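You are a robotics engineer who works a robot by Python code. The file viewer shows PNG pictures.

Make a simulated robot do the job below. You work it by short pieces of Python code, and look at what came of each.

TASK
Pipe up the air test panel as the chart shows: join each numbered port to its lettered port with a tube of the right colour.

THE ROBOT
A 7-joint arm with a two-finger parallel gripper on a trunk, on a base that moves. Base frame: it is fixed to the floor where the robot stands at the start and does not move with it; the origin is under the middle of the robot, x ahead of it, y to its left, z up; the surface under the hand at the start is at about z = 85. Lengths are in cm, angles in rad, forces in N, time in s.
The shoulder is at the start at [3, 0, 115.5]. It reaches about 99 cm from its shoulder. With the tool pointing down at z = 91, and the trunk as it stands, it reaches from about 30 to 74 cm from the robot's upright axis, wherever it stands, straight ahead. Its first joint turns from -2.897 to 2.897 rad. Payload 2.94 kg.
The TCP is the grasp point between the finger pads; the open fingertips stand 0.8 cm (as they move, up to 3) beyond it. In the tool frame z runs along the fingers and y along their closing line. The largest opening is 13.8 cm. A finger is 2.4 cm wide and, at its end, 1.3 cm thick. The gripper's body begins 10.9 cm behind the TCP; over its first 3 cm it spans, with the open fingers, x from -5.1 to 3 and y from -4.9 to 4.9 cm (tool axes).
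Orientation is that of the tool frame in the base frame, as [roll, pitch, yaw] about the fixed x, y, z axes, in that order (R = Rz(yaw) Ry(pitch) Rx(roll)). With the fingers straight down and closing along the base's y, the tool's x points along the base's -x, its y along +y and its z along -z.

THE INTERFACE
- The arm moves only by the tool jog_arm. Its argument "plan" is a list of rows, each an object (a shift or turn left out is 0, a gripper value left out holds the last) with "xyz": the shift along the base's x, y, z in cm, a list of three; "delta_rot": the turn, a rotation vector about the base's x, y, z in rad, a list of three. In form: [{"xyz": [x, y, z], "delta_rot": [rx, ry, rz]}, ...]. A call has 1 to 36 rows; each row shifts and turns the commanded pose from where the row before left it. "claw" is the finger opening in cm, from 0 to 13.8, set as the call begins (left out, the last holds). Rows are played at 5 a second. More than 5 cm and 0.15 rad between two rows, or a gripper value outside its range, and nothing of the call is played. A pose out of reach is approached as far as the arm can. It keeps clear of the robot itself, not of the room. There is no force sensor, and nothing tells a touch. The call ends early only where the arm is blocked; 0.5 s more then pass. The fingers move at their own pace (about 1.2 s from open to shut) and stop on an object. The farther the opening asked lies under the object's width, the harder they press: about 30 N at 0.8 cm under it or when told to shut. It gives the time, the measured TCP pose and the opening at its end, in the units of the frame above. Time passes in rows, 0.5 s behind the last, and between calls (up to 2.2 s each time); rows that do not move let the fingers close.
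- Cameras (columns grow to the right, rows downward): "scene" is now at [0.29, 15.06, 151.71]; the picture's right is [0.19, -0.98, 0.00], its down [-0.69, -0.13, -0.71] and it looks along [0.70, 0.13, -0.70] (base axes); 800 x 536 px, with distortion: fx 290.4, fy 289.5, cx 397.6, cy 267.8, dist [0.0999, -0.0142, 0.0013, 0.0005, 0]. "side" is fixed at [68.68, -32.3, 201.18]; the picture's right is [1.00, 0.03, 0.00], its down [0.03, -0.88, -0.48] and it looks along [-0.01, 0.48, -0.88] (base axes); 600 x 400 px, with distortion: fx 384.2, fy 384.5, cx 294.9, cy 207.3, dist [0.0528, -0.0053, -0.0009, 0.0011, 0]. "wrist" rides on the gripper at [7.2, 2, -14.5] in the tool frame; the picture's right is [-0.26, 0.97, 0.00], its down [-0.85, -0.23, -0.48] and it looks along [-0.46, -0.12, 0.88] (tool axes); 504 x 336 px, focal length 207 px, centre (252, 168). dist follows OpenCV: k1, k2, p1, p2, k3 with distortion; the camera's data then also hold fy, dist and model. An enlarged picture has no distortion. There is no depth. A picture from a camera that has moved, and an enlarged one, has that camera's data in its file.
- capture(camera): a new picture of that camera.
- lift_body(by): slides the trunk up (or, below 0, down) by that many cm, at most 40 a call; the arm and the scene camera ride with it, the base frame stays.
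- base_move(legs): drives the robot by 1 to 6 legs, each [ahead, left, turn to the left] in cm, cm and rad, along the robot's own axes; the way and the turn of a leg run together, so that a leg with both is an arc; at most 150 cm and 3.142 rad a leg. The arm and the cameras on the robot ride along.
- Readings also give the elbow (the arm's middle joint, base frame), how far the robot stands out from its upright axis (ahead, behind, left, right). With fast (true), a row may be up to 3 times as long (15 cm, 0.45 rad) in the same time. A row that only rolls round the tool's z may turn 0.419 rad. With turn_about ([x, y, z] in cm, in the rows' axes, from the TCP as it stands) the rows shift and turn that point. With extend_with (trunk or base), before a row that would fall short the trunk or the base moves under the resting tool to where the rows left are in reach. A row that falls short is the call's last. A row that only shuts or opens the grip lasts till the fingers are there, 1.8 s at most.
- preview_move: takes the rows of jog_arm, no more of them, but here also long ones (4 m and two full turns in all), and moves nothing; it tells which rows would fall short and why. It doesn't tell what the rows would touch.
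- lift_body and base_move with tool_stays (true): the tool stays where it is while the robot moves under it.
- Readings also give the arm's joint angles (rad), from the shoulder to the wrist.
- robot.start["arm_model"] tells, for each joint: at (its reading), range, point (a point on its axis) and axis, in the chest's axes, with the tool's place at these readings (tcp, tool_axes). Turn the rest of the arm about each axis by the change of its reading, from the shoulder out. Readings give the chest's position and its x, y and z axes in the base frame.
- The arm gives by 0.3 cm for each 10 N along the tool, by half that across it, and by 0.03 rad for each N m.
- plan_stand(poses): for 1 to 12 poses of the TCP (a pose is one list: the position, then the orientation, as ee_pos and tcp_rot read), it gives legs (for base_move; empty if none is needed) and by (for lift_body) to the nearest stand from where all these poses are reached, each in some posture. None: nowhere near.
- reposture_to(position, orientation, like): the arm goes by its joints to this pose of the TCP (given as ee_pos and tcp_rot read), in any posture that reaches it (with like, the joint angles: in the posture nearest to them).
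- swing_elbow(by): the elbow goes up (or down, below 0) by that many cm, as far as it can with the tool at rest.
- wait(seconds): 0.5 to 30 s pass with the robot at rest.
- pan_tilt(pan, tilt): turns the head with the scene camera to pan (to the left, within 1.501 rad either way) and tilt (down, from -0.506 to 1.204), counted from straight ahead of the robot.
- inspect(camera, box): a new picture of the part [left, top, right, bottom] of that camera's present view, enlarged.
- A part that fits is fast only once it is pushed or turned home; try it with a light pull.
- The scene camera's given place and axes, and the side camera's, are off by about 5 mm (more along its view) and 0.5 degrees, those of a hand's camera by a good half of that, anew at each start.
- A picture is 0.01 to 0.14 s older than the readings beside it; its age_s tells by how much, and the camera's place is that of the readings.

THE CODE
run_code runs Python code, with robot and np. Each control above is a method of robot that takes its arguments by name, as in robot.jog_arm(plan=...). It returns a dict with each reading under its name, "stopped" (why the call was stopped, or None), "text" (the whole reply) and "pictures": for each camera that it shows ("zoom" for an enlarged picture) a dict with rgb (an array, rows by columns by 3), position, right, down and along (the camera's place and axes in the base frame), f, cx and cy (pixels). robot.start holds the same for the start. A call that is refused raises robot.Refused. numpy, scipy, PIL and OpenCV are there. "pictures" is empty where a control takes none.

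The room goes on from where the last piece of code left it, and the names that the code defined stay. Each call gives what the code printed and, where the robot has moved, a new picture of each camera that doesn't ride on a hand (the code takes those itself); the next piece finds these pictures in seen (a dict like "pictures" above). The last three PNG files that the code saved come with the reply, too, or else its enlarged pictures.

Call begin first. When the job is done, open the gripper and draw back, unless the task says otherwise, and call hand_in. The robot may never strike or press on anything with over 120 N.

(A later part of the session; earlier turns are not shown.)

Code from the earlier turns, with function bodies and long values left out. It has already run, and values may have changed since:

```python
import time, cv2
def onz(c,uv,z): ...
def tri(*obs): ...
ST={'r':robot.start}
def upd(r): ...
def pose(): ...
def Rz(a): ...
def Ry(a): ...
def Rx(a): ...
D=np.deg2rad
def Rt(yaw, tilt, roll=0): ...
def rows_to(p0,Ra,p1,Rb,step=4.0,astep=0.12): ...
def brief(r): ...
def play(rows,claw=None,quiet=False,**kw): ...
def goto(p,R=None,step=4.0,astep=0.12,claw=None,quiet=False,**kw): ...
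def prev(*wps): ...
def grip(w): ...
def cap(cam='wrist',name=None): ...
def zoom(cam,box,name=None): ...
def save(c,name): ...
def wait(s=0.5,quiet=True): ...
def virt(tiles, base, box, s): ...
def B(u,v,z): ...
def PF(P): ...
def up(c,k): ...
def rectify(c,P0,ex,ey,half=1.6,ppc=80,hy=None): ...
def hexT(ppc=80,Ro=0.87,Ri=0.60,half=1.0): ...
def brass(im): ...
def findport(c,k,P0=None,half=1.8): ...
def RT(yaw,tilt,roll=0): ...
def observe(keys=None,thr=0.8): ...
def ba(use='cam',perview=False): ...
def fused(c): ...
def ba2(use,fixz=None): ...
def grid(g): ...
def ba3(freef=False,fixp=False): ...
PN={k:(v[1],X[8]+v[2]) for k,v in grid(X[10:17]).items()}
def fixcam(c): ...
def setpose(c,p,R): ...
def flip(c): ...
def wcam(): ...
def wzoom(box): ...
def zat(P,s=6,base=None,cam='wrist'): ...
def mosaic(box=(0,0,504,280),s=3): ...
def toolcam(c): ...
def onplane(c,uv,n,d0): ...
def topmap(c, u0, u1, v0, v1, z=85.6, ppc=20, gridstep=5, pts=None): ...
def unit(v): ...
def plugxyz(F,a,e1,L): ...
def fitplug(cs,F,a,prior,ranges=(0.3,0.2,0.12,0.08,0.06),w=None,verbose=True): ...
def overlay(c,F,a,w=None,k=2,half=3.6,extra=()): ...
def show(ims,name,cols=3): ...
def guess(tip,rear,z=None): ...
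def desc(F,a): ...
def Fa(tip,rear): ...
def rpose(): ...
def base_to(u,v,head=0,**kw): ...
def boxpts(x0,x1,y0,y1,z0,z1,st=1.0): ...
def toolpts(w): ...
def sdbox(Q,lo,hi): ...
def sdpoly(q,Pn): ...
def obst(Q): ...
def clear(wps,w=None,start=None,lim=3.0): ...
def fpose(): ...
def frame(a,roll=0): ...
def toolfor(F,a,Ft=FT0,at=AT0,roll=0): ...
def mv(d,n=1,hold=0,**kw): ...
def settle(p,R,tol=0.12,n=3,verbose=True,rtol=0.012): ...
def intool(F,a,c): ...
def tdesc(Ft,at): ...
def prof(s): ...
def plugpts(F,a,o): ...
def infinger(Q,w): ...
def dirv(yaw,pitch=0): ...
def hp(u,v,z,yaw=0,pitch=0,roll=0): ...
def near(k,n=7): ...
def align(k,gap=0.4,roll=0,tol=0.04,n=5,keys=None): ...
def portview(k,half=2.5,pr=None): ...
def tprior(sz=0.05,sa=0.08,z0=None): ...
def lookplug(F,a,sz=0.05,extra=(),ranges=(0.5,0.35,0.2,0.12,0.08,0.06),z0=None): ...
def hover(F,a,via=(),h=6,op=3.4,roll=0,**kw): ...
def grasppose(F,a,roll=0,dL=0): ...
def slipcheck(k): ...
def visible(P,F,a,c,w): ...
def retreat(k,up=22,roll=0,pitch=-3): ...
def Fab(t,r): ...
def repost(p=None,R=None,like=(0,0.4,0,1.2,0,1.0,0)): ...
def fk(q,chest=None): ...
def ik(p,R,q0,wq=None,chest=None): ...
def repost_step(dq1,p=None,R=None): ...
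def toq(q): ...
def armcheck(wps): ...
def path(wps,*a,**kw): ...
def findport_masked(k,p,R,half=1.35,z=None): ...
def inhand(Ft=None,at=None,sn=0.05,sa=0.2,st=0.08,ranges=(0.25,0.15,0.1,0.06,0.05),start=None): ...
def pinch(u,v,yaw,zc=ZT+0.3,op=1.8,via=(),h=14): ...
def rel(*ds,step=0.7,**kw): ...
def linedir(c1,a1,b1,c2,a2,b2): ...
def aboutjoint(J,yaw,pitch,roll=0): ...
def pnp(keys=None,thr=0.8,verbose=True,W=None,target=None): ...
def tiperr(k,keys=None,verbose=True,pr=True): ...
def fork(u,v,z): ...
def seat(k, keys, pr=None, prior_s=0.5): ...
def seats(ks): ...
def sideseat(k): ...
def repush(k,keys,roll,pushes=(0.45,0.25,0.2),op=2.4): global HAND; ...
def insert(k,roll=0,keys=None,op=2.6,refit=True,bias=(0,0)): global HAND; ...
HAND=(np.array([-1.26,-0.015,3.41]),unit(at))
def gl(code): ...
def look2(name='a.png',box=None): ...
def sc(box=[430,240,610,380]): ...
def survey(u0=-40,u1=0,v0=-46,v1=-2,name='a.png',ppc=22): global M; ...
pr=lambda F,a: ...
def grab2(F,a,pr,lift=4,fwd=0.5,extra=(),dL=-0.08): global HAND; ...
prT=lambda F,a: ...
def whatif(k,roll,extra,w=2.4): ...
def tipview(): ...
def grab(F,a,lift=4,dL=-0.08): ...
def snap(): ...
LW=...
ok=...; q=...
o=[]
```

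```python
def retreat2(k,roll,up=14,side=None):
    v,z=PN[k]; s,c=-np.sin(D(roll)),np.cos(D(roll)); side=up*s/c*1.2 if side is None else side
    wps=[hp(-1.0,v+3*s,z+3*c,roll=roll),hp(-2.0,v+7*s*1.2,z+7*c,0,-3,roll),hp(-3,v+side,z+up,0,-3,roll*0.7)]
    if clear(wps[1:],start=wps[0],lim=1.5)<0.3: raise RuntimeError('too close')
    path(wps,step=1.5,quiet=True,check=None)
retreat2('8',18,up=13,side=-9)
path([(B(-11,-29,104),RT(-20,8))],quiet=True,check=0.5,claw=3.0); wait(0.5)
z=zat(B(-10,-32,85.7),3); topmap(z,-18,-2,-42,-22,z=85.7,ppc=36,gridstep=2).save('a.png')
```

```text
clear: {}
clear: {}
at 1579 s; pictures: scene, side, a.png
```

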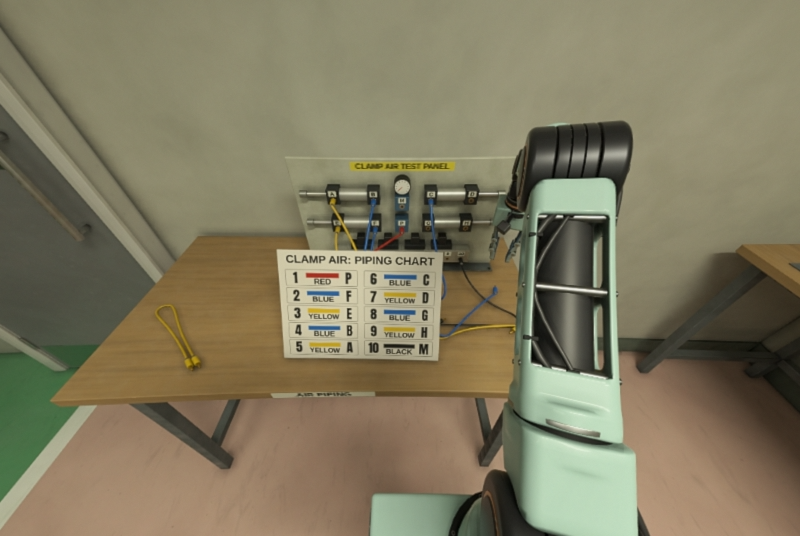

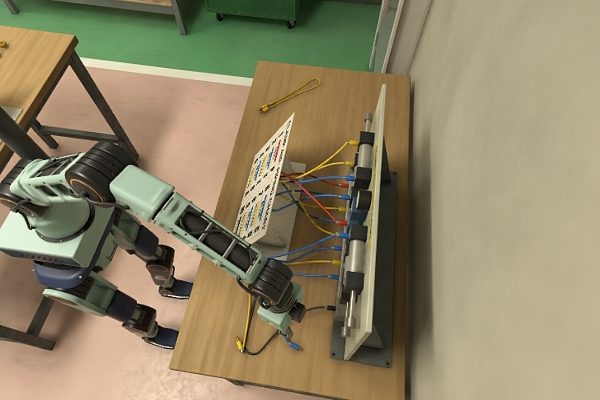

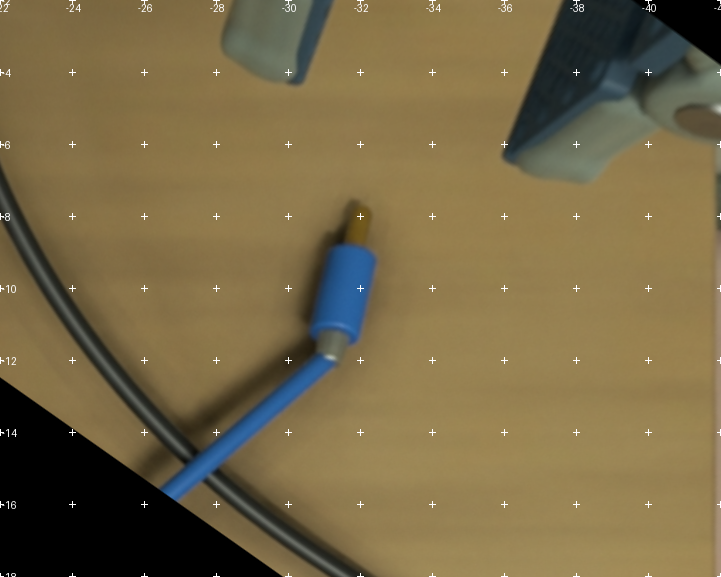

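```python
F,a=Fa((-7.7,-32.0),(-12.1,-31.15))
F,a,z=hover(F,a,op=3.0)
grab(F,a,lift=3)
p,R=pose(); J=PF(p+R@(HAND[0]-3.2*HAND[1])); path([aboutjoint(J,-30,2),aboutjoint(J,-46,4)],step=1,astep=0.08,quiet=True,check=0.5); wait(2.5)
p,R=pose(); save(zat(p+R@(HAND[0]-3.2*HAND[1]),3),'b.png')
```

```text
clear: {}
fit n 77 med err 0.006 out 0 sd [0.031 0.015 0.045 0.004 0.006]
   F [ -9.04 -31.75  85.7 ] yaw -14.2 pitch -8.1
fit n 77 med err 0.008 out 1 sd [0.029 0.017 0.044 0.004 0.006]
F [ -9.02 -31.73  85.73] yaw -14.1 pitch -8.1
fit n 77 med err 0.005 out 1 sd [0.032 0.018 0.043 0.004 0.006]
F [ -9.11 -31.69  85.71] yaw -14.3 pitch -8.6
   before closing Ft [-1.33  0.08  3.31] tilt 20.6 yaw -0.2
   grip 1.42
fit n 50 med err 0.005 out 1 sd [0.029 0.011 0.054 0.007 0.007]
Ft [-1.35  0.05  3.34] tilt 20.1 yaw 0.9 tip [-2.66  0.07  3.82]
clear: {}
at 1590 s; pictures: scene, side, a.png, b.png
```

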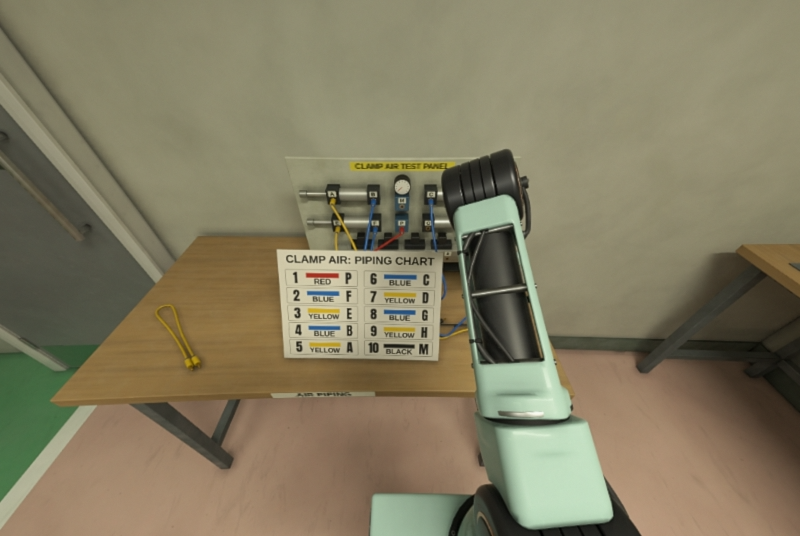

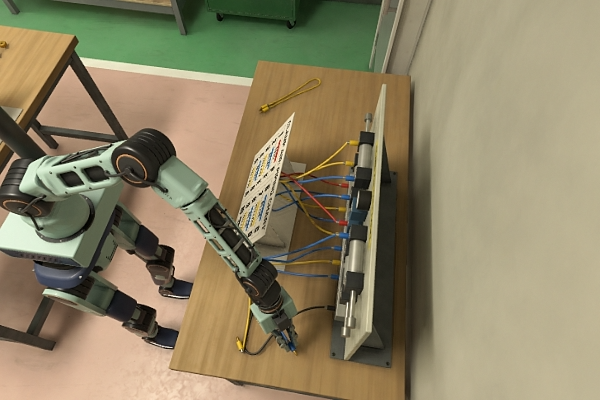

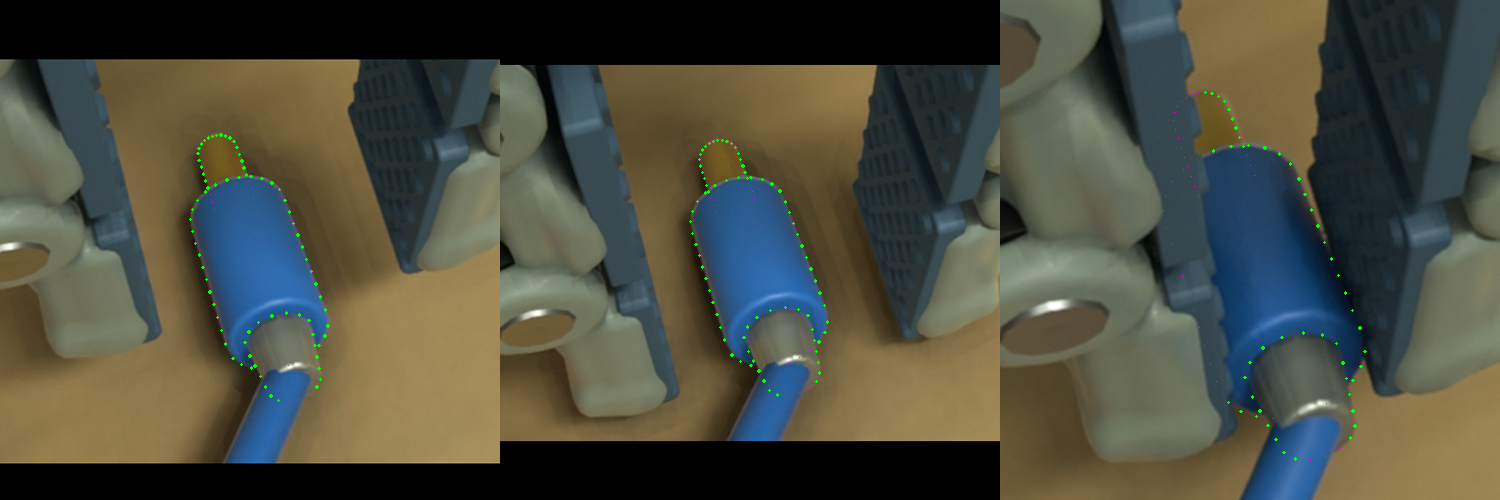

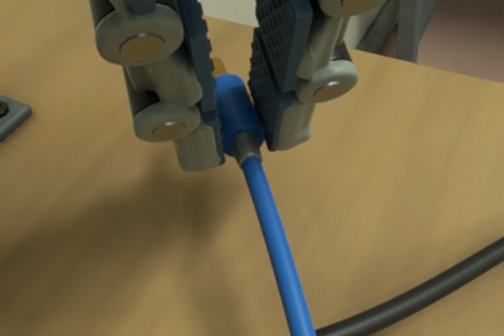

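```python
wps=[hp(-7,-30,93,-30,0,10),hp(-4.5,-23,99,-12,0,30),hp(-2.8,-13,102.5,0,0,48),hp(-2.3,-8.5,104.1,0,0,48)]
path(wps,step=1.2,astep=0.09,quiet=True,check=0.6); wait(1); print(ST['r']['joint angles'])
show([zoom('side',[220,190,380,350])['rgb'],flip(wcam())['rgb']],'a.png'); pnp();
```

```text
clear: {}
[0.546, 1.061, 0.501, 1.157, 0.571, 0.92, -0.489]
pnp ['9', 'M'] d(uvz) [ 0.002 -0.09  -0.027] rms 0.08
at 1597 s; pictures: scene, side, a.png
```

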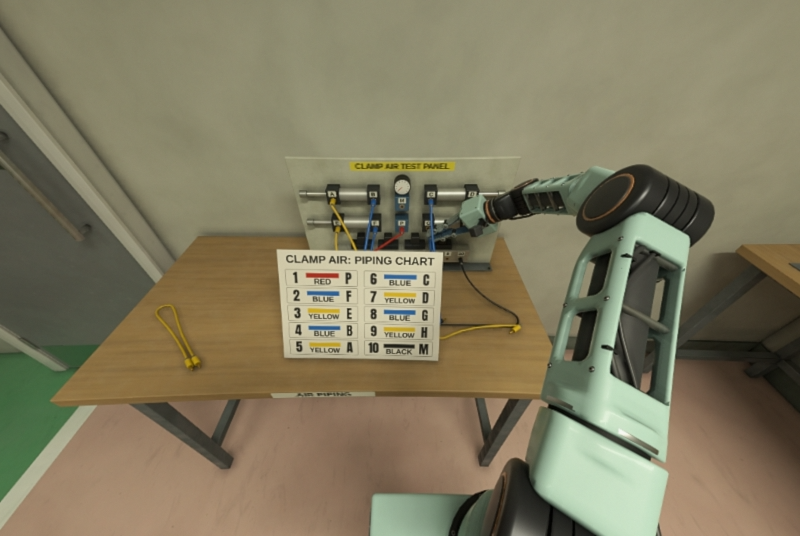

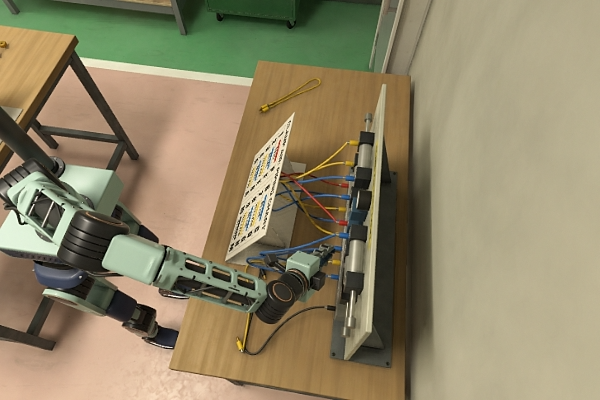

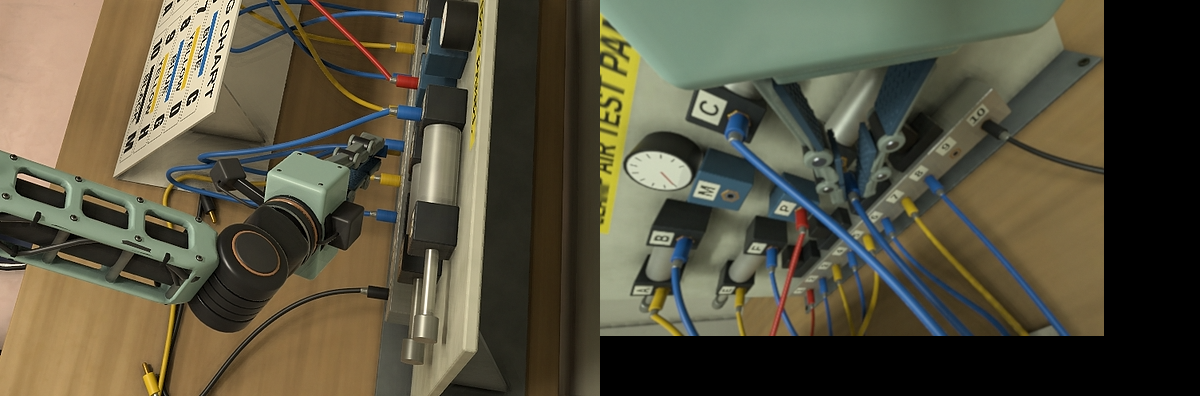

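```python
insert('G',48,keys=['9','M'],op=2.5)
```

```text
fit n 50 med err 0.012 out 1 sd [0.028 0.011 0.053 0.007 0.007]
Ft [-1.35  0.03  3.28] tilt 19.0 yaw 0.4 tip [-2.67  0.04  3.74]
  tip [-0.18  0.04 -0.03] y-0.4 p0.0 n 3 tries 2 port seen at [0.   0.01 0.01] 0.97
  tip [ 0.06 -0.09  0.09] y-0.3 p-0.0 n 3   lag 0.06
  tip [ 0.31 -0.06  0.09] y-0.4 p-0.0 n 2   lag 0.11
  tip [0.75 0.06 0.01] y-0.1 p-0.2 n 2   lag 0.35 slip 0.08
  tip [0.95 0.06 0.  ] y0.4 p-0.6 n 2   lag 0.60 slip 0.09
  tip [ 1.34  0.04 -0.  ] y0.7 p-0.5 n 2   lag 0.56 slip 0.07
  tip [1.36 0.06 0.  ] y0.9 p-0.9 n 2   lag 0.79 slip 0.07
  tip [ 1.34 -0.01  0.06] y-0.2 p0.2 n 2   pull test: moved -0.01
seat G F [  0.05  -8.49 104.02] yaw -1.3 pitch 1.0
PLUGGED ['1', '10', '2', '3', '4', '5', '6', '7', '8', 'A', 'B', 'C', 'E', 'F', 'G', 'P']
at 1605 s; pictures: scene, side, a.png
```

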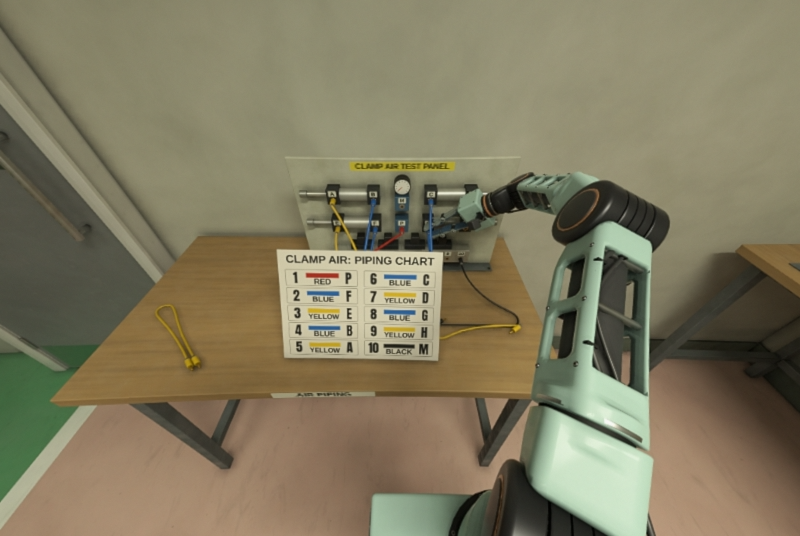

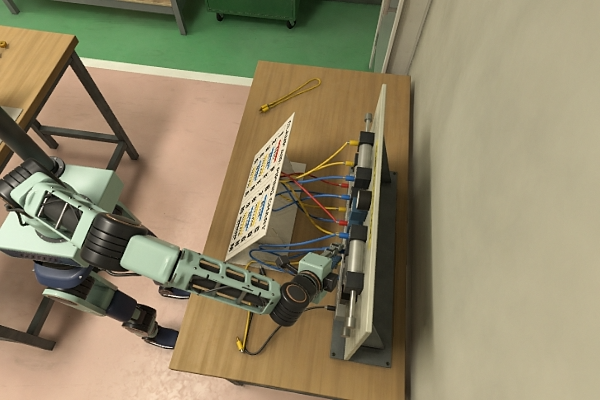

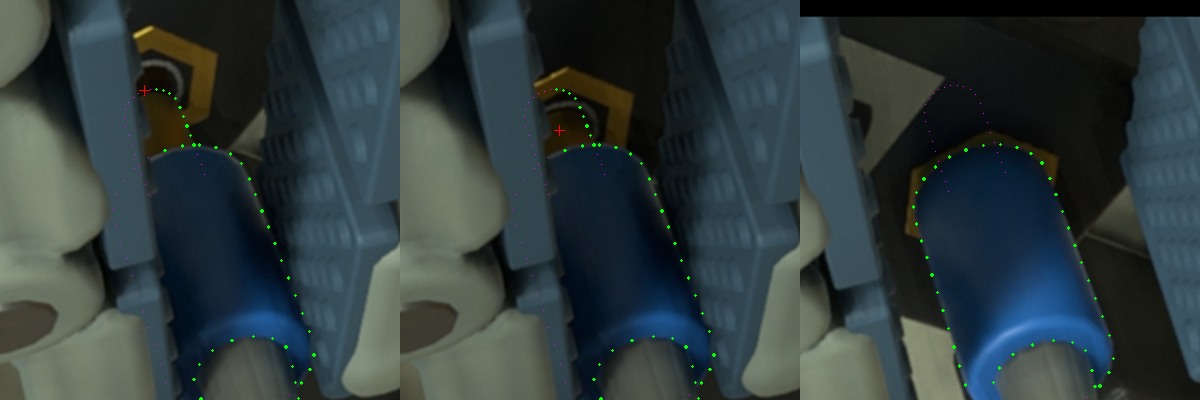

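```python
retreat2('G',48,up=10,side=-14)
path([(B(-12,-26,122),RT(0,12)),(B(-16,-22,130),RT(0,12))],quiet=True,check=0.5,claw=3.0); S=zoom('side',[220,170,380,370],'b.png')
base_to(-80,58)
path([(B(-30,56,116),RT(0,0)),(B(-31,57,106),RT(0,0))],quiet=True,check=0.5); grip(13.8); wait(0.5); survey(-46,-12,42,80,ppc=26); print(ST['r']['joint angles'])
```

```text
clear: {'tip-panel': (1.43, 0)}
clear: {}
t 1617.1 p [69.3, 65.46, 129.82] rot [3.138, 0.211, 3.016] g 2.96 q [0.264, 0.468, 0.119, 1.129, -0.017, 1.34, -0.162] el [29.7, 76.13, 153.83]  
base at [-79.832  58.217] -0.24715931908878552
clear: {}
t 1620.5 p [57.48, 76.65, 106.03] rot [-3.141, 0.002, 3.015] g 13.82 q [0.117, 0.428, 0.127, 1.897, -0.075, 0.819, 0.049] el [29.71, 79.1, 154.33]  
[0.117, 0.428, 0.127, 1.897, -0.075, 0.819, 0.049]
at 1621 s; pictures: scene, side, b.png, a.png
```

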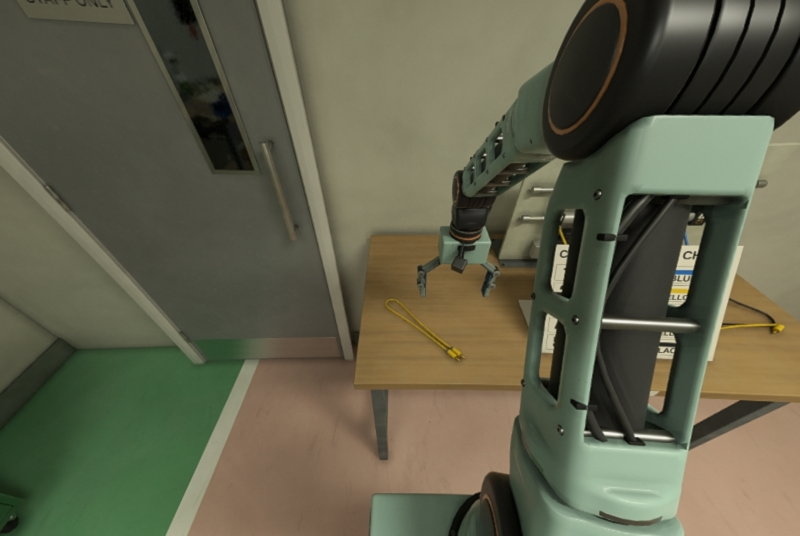

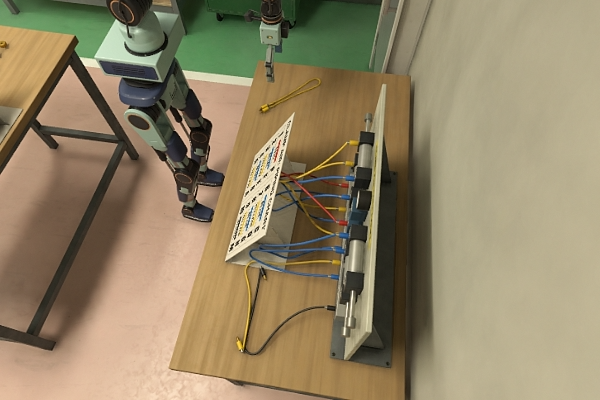

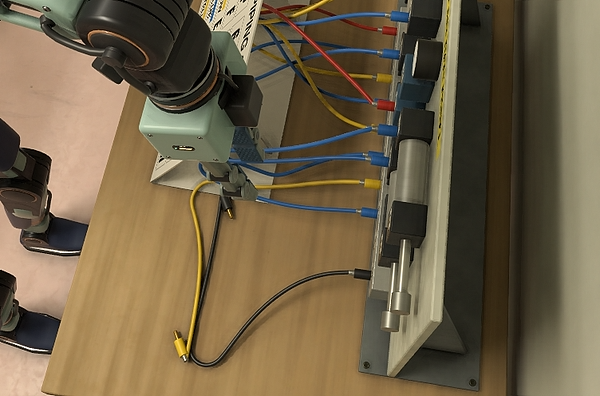

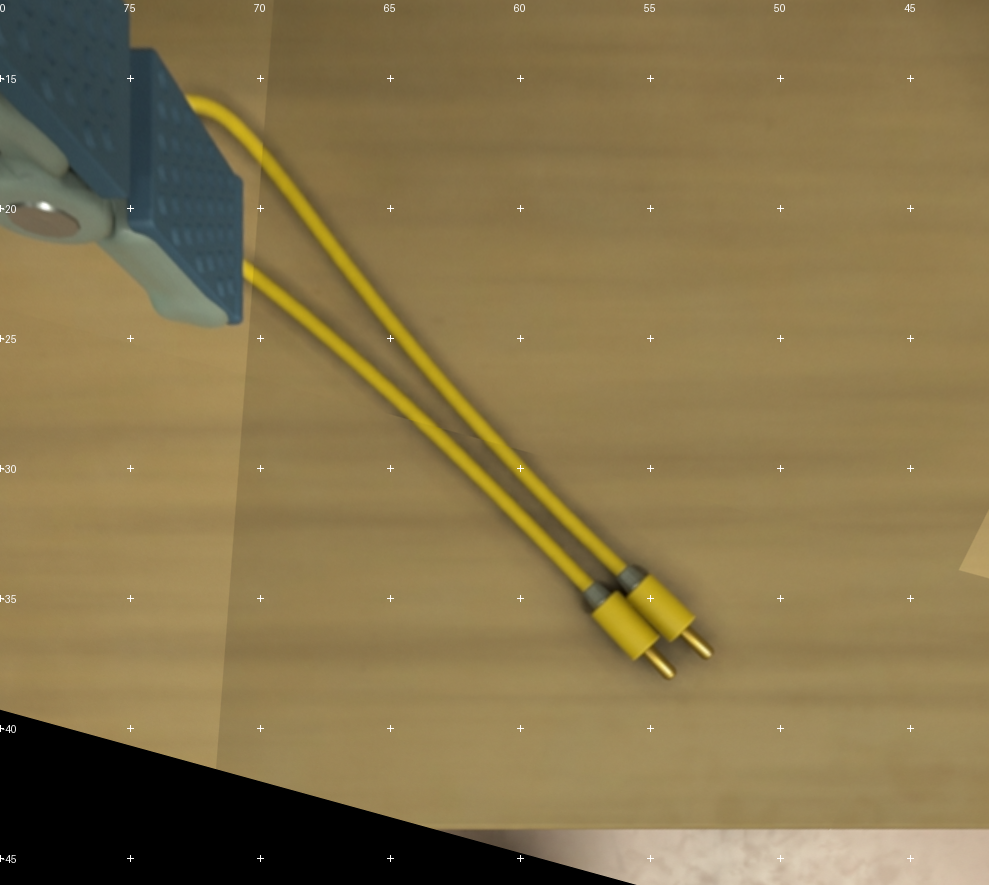

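```python
Rq=RT(42,0)
path([(B(-21,69.4,100),Rq),(B(-21,69.4,90.5),Rq)],claw=0,step=2,quiet=True,check=0.5); settle(B(-21,69.4,90.5),Rq,verbose=False)
z=zat(B(-21,69.4,85.3),3); o=[z['rgb']]
path([(B(-21,69.4,88.1),Rq)],step=0.6,quiet=True,check=None); print(PF(fpose()[0]))
path([(B(-25,64,88.05),Rq),(B(-28.3,58.8,88.05),Rq),(B(-26.5,56.5,88.05),RT(35,0))],step=0.6,quiet=True,check=None); o.append(flip(wcam())['rgb'])
rel((0,0.5,8),step=1.5,check=None); path([(B(-30,55,104),RT(0,0))],quiet=True,check=0.5); show(o,'b.png'); wait(0.5); survey(-46,-12,42,80,ppc=22)
```

```text
clear: {}
[-20.999  69.457  88.048]
clear: {}
at 1637 s; pictures: scene, side, b.png, a.png
```

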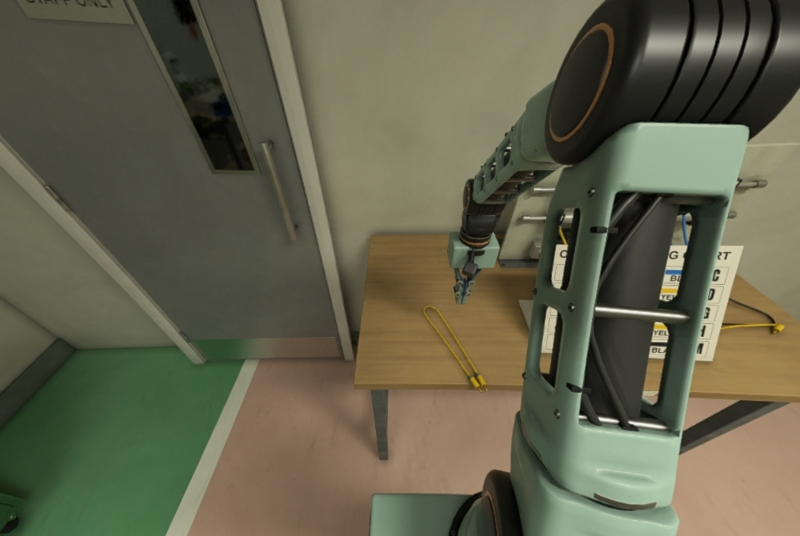

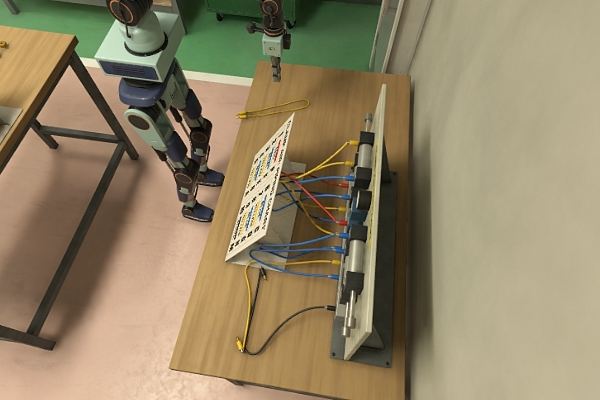

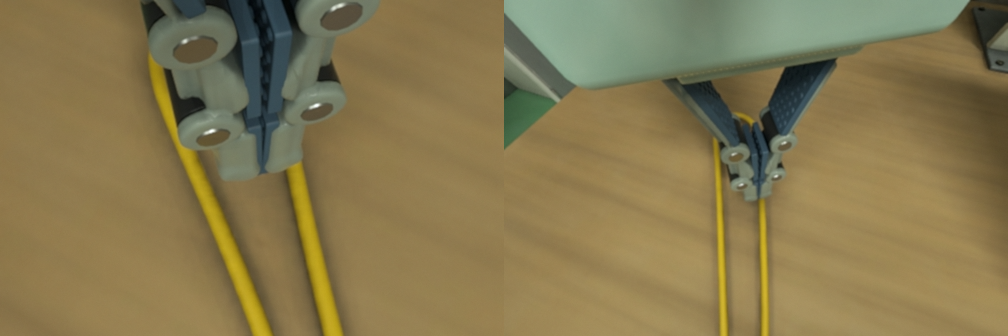

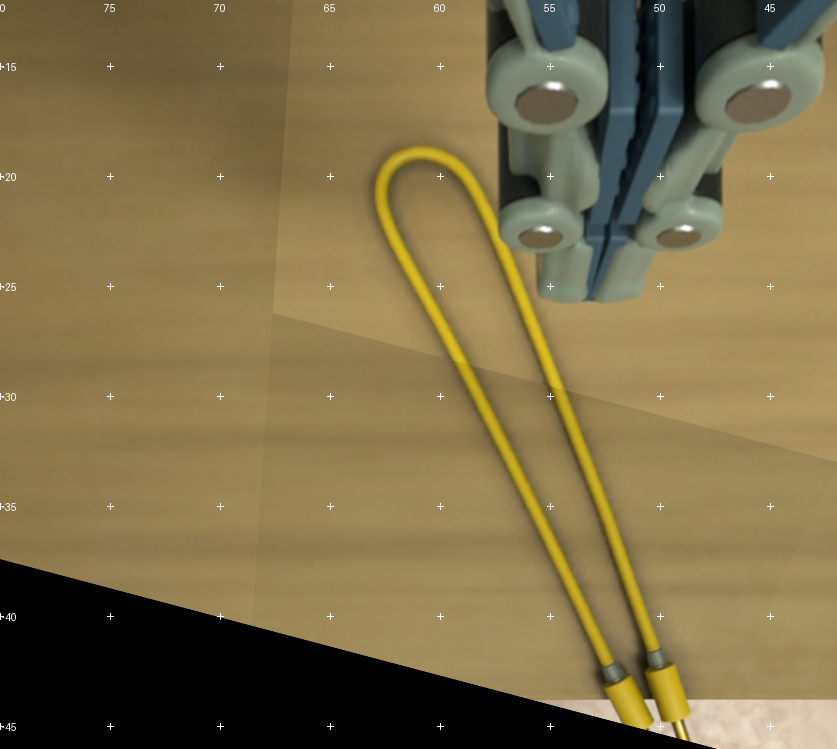

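```python
pp,Rp=pinch(-18.95,60.8,92,op=2.0,via=[(B(-22,58,104),RT(45,0))],h=8)
z=zat(B(-19,60.8,85.3),4); I=topmap(z,-25,-14,55,67,z=85.35,ppc=40,gridstep=2); show([np.array(I),z['rgb'],zat(B(-43,51,85.7),10,cam='side')['rgb']],'a.png'); print(PF(fpose()[0]))
```

```text
clear: {}
[-18.961  60.746  90.698]
at 1641 s; pictures: scene, side, a.png
```

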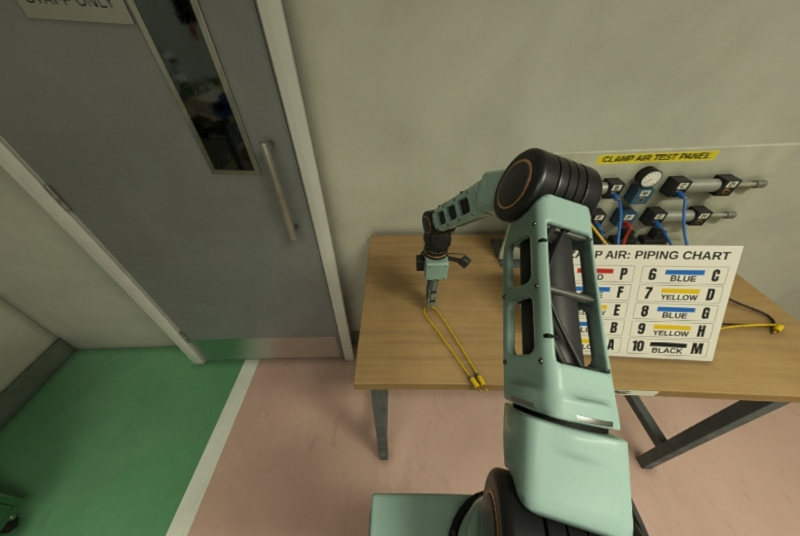

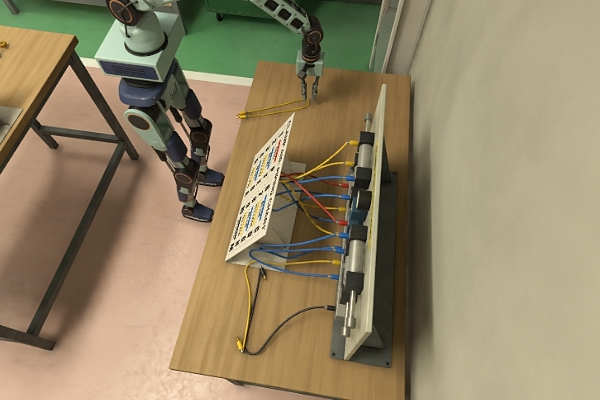

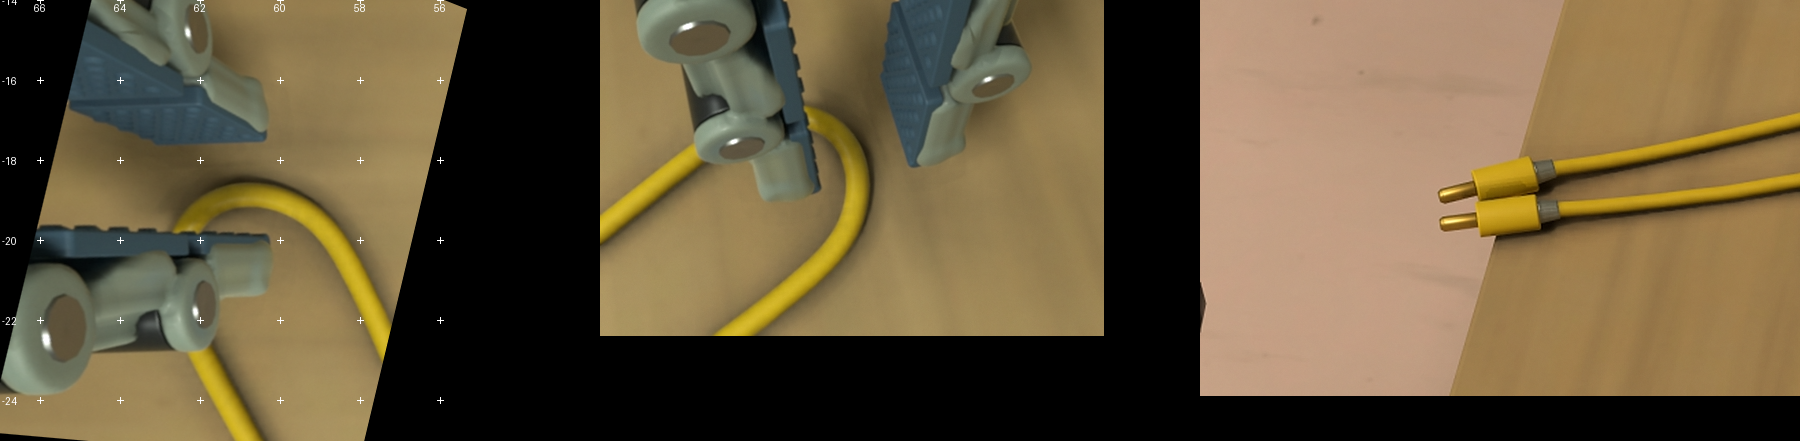

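```python
pp=B(-19.1,60.55,87.95)
path([(pp+[0,0,0.3],Rp)],step=0.6,quiet=True,check=None); settle(pp,Rp,tol=0.08,verbose=False); print(PF(fpose()[0])); o=[tipview()]
r=play([{'xyz':[0,0,0]}],claw=0.3,quiet=True); wait(0.6); print(ST['r']['grip_width']); o.append(tipview())
if ST['r']['grip_width']>0.36:
    r=path([(B(-17,61.5,88.3),Rp),(B(-12,64.5,88.4),RT(100,0))],step=0.6,quiet=True,check=None); print(r['grip_width'])
o.append(zoom('side',[220,50,370,150])['rgb']); show(o,'a.png')
```

```text
[-19.093  60.535  87.818]
0.63
0.6
at 1650 s; pictures: scene, side, a.png
```

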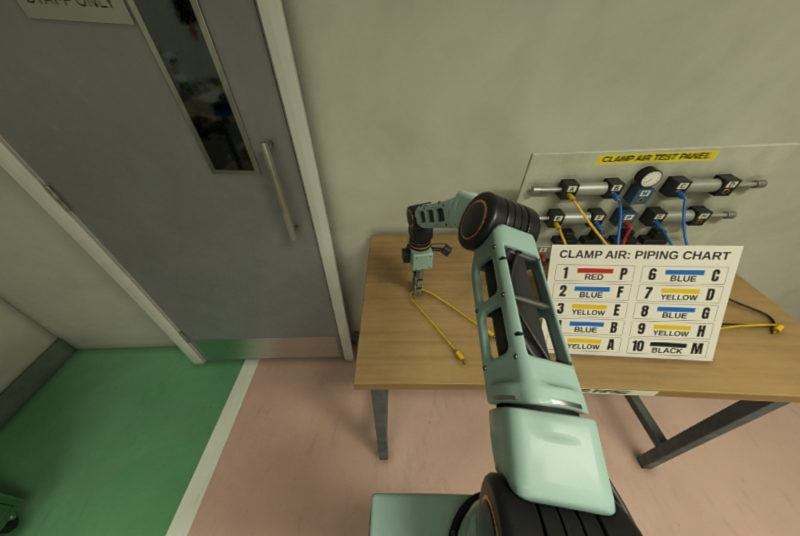

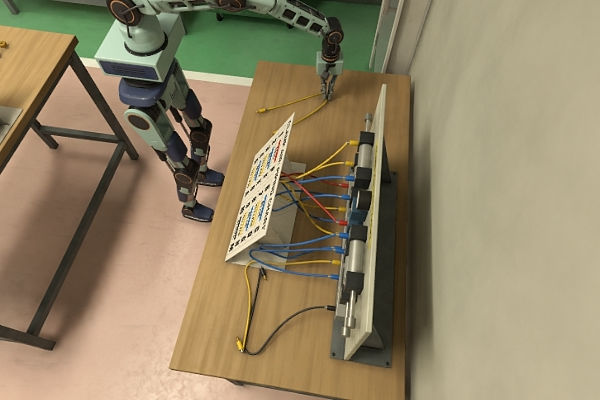

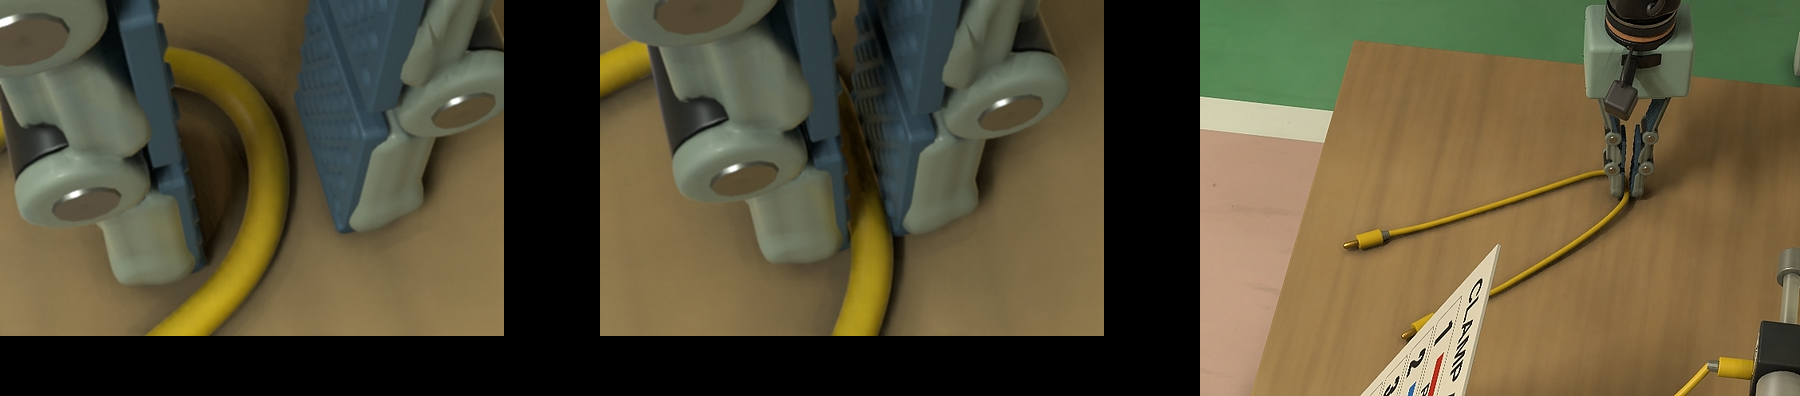

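```python
base_to(-73,60,tool_stays=True)
r=path([(B(-7,73,88.4),RT(110,0))],step=0.7,quiet=True,check=None); print(r['grip_width']); wait(0.5)
grip(2.0); rel((0,0,8),step=1.5,check=None)
path([(B(-18,62,108),RT(45,0)),(B(-22,56,107),RT(0,0))],quiet=True,check=0.5); grip(13.8); wait(0.5); survey(-42,-2,38,80,ppc=22)
```

```text
t 1655.0 p [77.18, 81.44, 88.28] rot [-3.14, -0.001, -1.514] g 0.6 q [0.18, 1.059, 0.419, 1.403, -0.524, 0.789, -1.333] el [50.93, 75.13, 138.3]  
base at [-73.041  59.853] -0.2585254282436473
0.53
t 1659.9 p [83.15, 89.16, 88.84] rot [3.137, 0.002, -1.348] g 2.03 q [0.017, 1.218, 0.469, 1.047, -0.531, 0.99, -1.452] el [53.83, 80.47, 132.92]  
clear: {}
t 1666.8 p [66.47, 74.32, 107.13] rot [-3.139, 0.002, 3.022] g 13.77 q [0.171, 0.464, 0.124, 1.799, -0.073, 0.881, -0.023] el [37.47, 78.84, 153.78]
at 1667 s; pictures: scene, side, a.png
```

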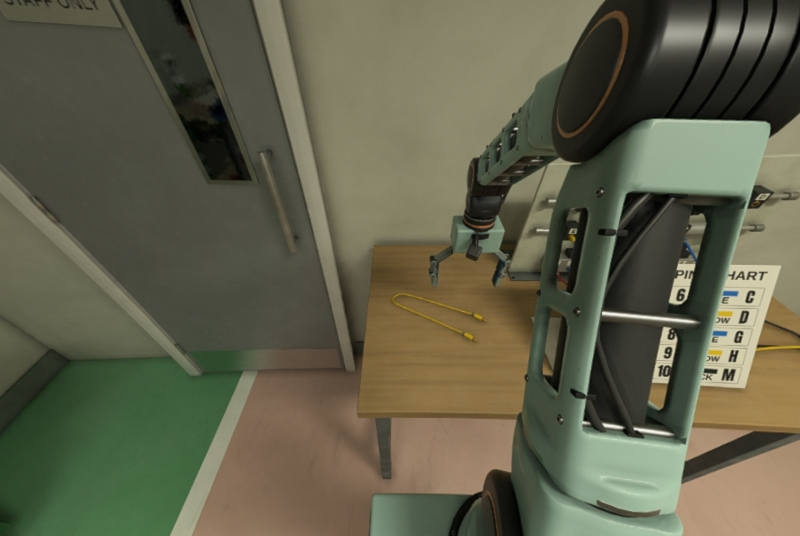

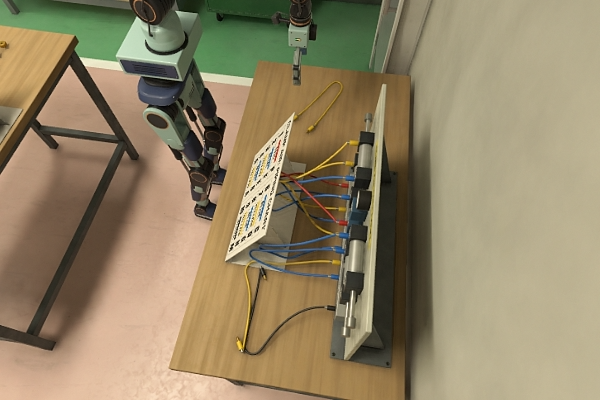

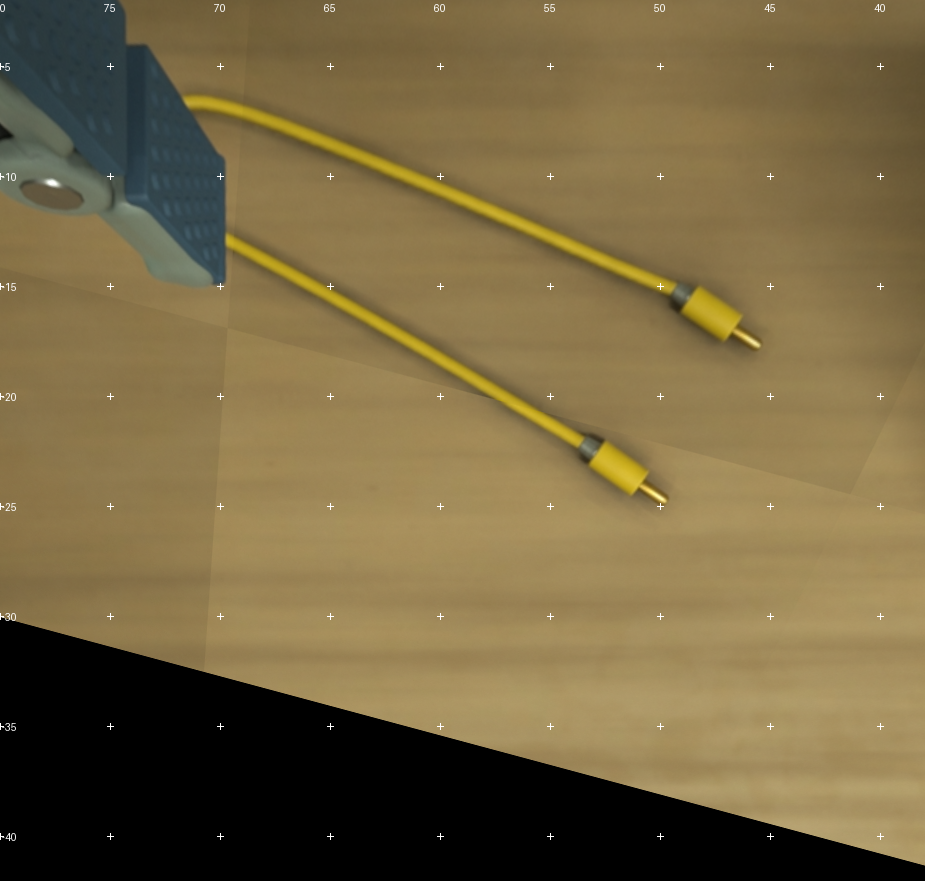

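```python
F,a=Fa((-17.8,45.4),(-15.1,49.4))
F,a,z=hover(F,a,via=[(B(-18,52,108),RT(-60,8))],op=3.0)
grab(F,a,lift=2.5)
p,R=pose(); J=PF(p+R@(HAND[0]-3.2*HAND[1])); path([aboutjoint(J,-114,8)],step=1,astep=0.08,quiet=True,check=0.5); wait(2)
p,R=pose(); save(zat(p+R@(HAND[0]-3.2*HAND[1]),3),'b.png')
```

```text
clear: {}
fit n 79 med err 0.012 out 1 sd [0.022 0.02  0.041 0.003 0.007]
   F [-16.9   46.93  85.76] yaw -124.4 pitch 1.1
fit n 77 med err 0.01 out 0 sd [0.029 0.026 0.039 0.003 0.006]
F [-16.85  46.94  85.74] yaw -124.3 pitch 0.7
fit n 77 med err 0.011 out 3 sd [0.032 0.028 0.038 0.003 0.006]
F [-16.91  46.94  85.72] yaw -124.4 pitch 0.5
   before closing Ft [-1.36 -0.    3.35] tilt 20.4 yaw -0.2
   grip 1.4
fit n 51 med err 0.007 out 0 sd [0.028 0.01  0.052 0.006 0.006]
Ft [-1.41 -0.    3.38] tilt 20.0 yaw -0.0 tip [-2.72 -0.    3.86]
clear: {}
at 1683 s; pictures: scene, side, a.png, b.png
```

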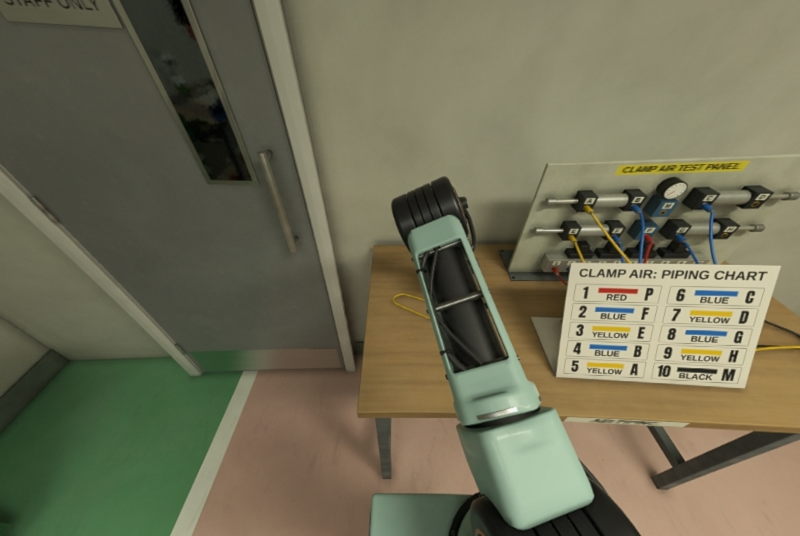

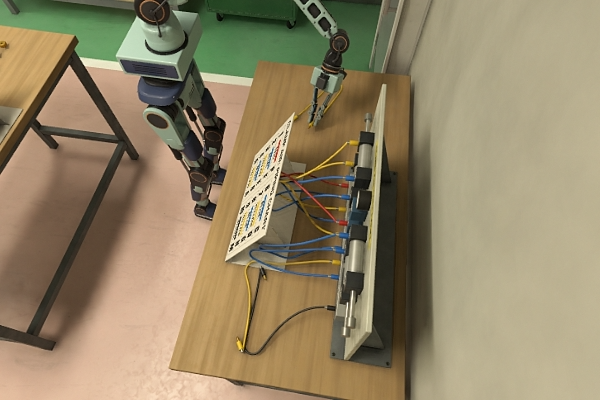

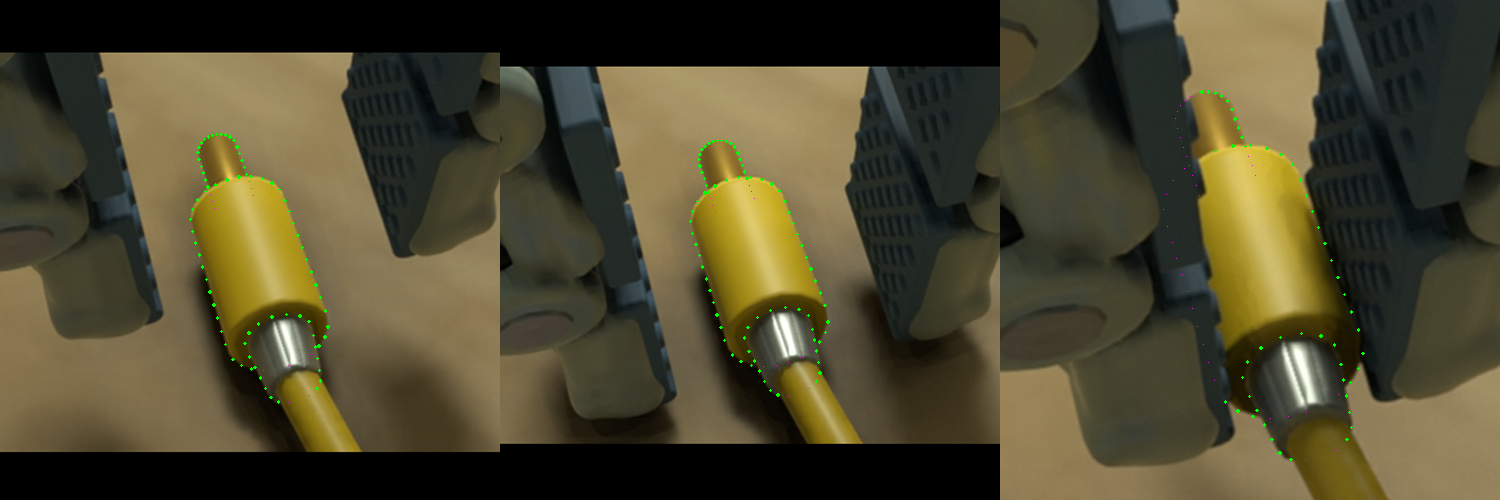

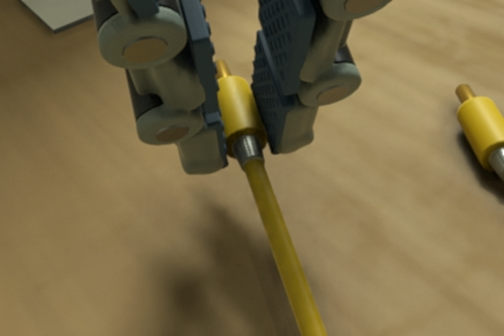

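```python
path([hp(-13,50,98,-108,15),hp(-9,52,112,-90,25),hp(-5,53,128,-62,30),hp(-2,53,143,-32,32)],step=1.6,quiet=True,check=0.8); print(ST['r']['joint angles'])
base_to(-77,57,tool_stays=True)
path([hp(-4,51,155,-10,37),hp(-7.5,50,169.5,0,45)],step=2,quiet=True,check=0.8); wait(2); print(ST['r']['joint angles'])
Cs=zoom('scene',[350,30,650,300]); S=zoom('side',[280,0,400,130]); save(Cs,'a.png'); save(S,'b.png')
```

```text
clear: {}
[-0.48, 0.267, -0.457, 1.307, -0.482, 0.871, 0.806]
t 1692.5 p [82.97, 70.95, 144.33] rot [-3.14, 0.907, 2.468] g 1.4 q [-0.456, 0.41, -0.435, 1.114, -0.431, 0.937, 0.794] el [31.79, 86.01, 154.73]  
base at [-76.675  57.136] -0.2585254282436473
arm: min q2 0.21 forearm-chart 9.0
clear: {}
[0.082, 0.288, -0.187, 0.616, 0.295, 1.127, -0.195]
at 1699 s; pictures: scene, side, a.png, b.png
```

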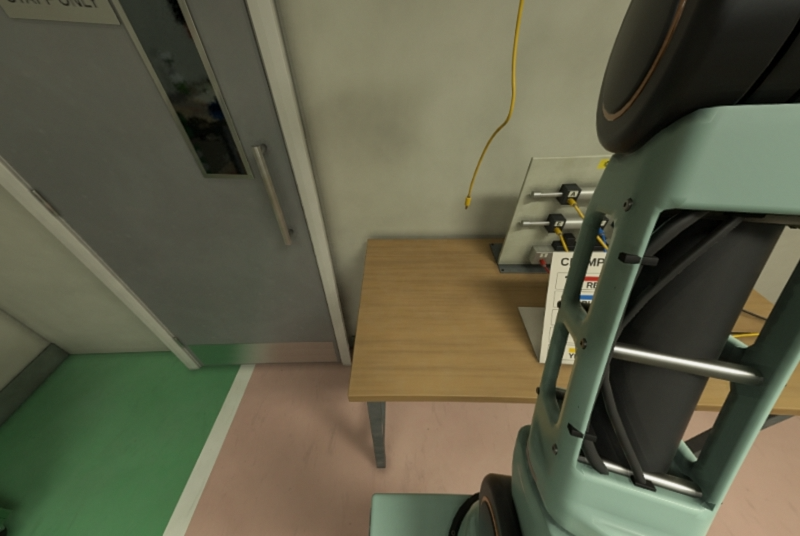

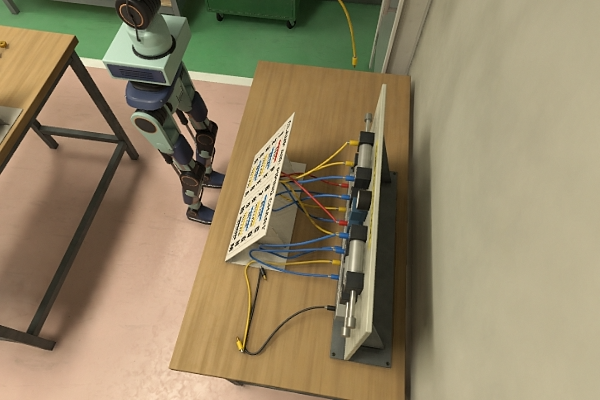

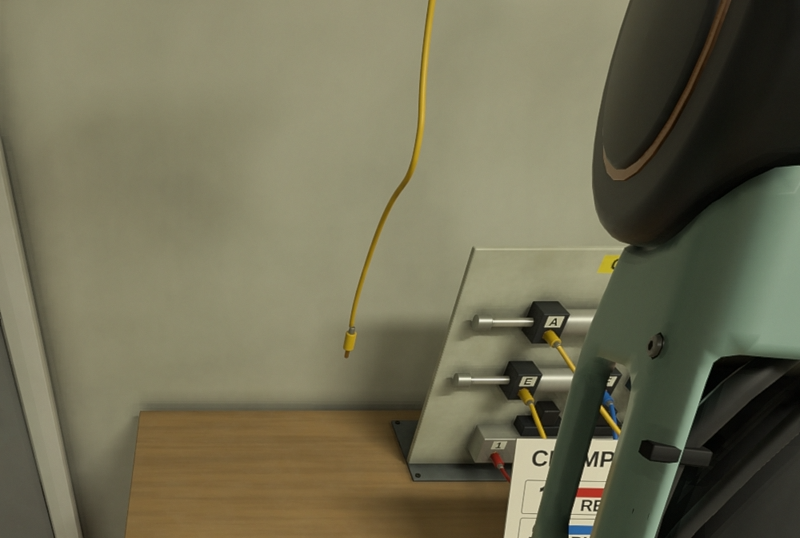

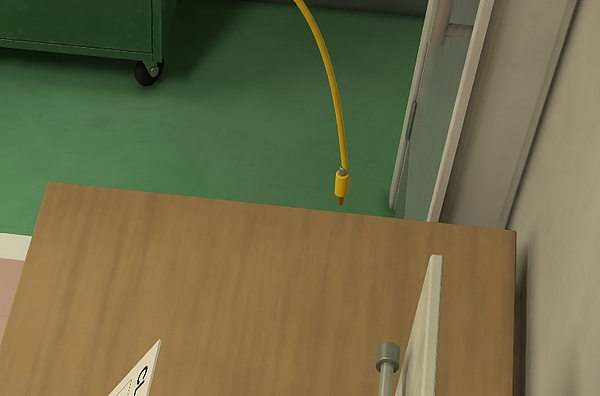

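```python
P,er=tri((Cs,(346,358)),(S,(341,205))); print(PF(P),er)
o=[]
for i in range(4):
    o.append(cv2.resize(zoom('side',[280,0,400,130])['rgb'],(450,297))); wait(0.7)
p,R=pose(); o.append(zat(p+R@(HAND[0]-3.2*HAND[1]),2)['rgb']); o.append(cv2.resize(zoom('scene',[350,0,650,300])['rgb'],(500,336))); show(o,'a.png',3)
```

```text
[ -3.385  50.51  113.801] [0.65, 0.65]
at 1706 s; pictures: scene, side, a.png
```

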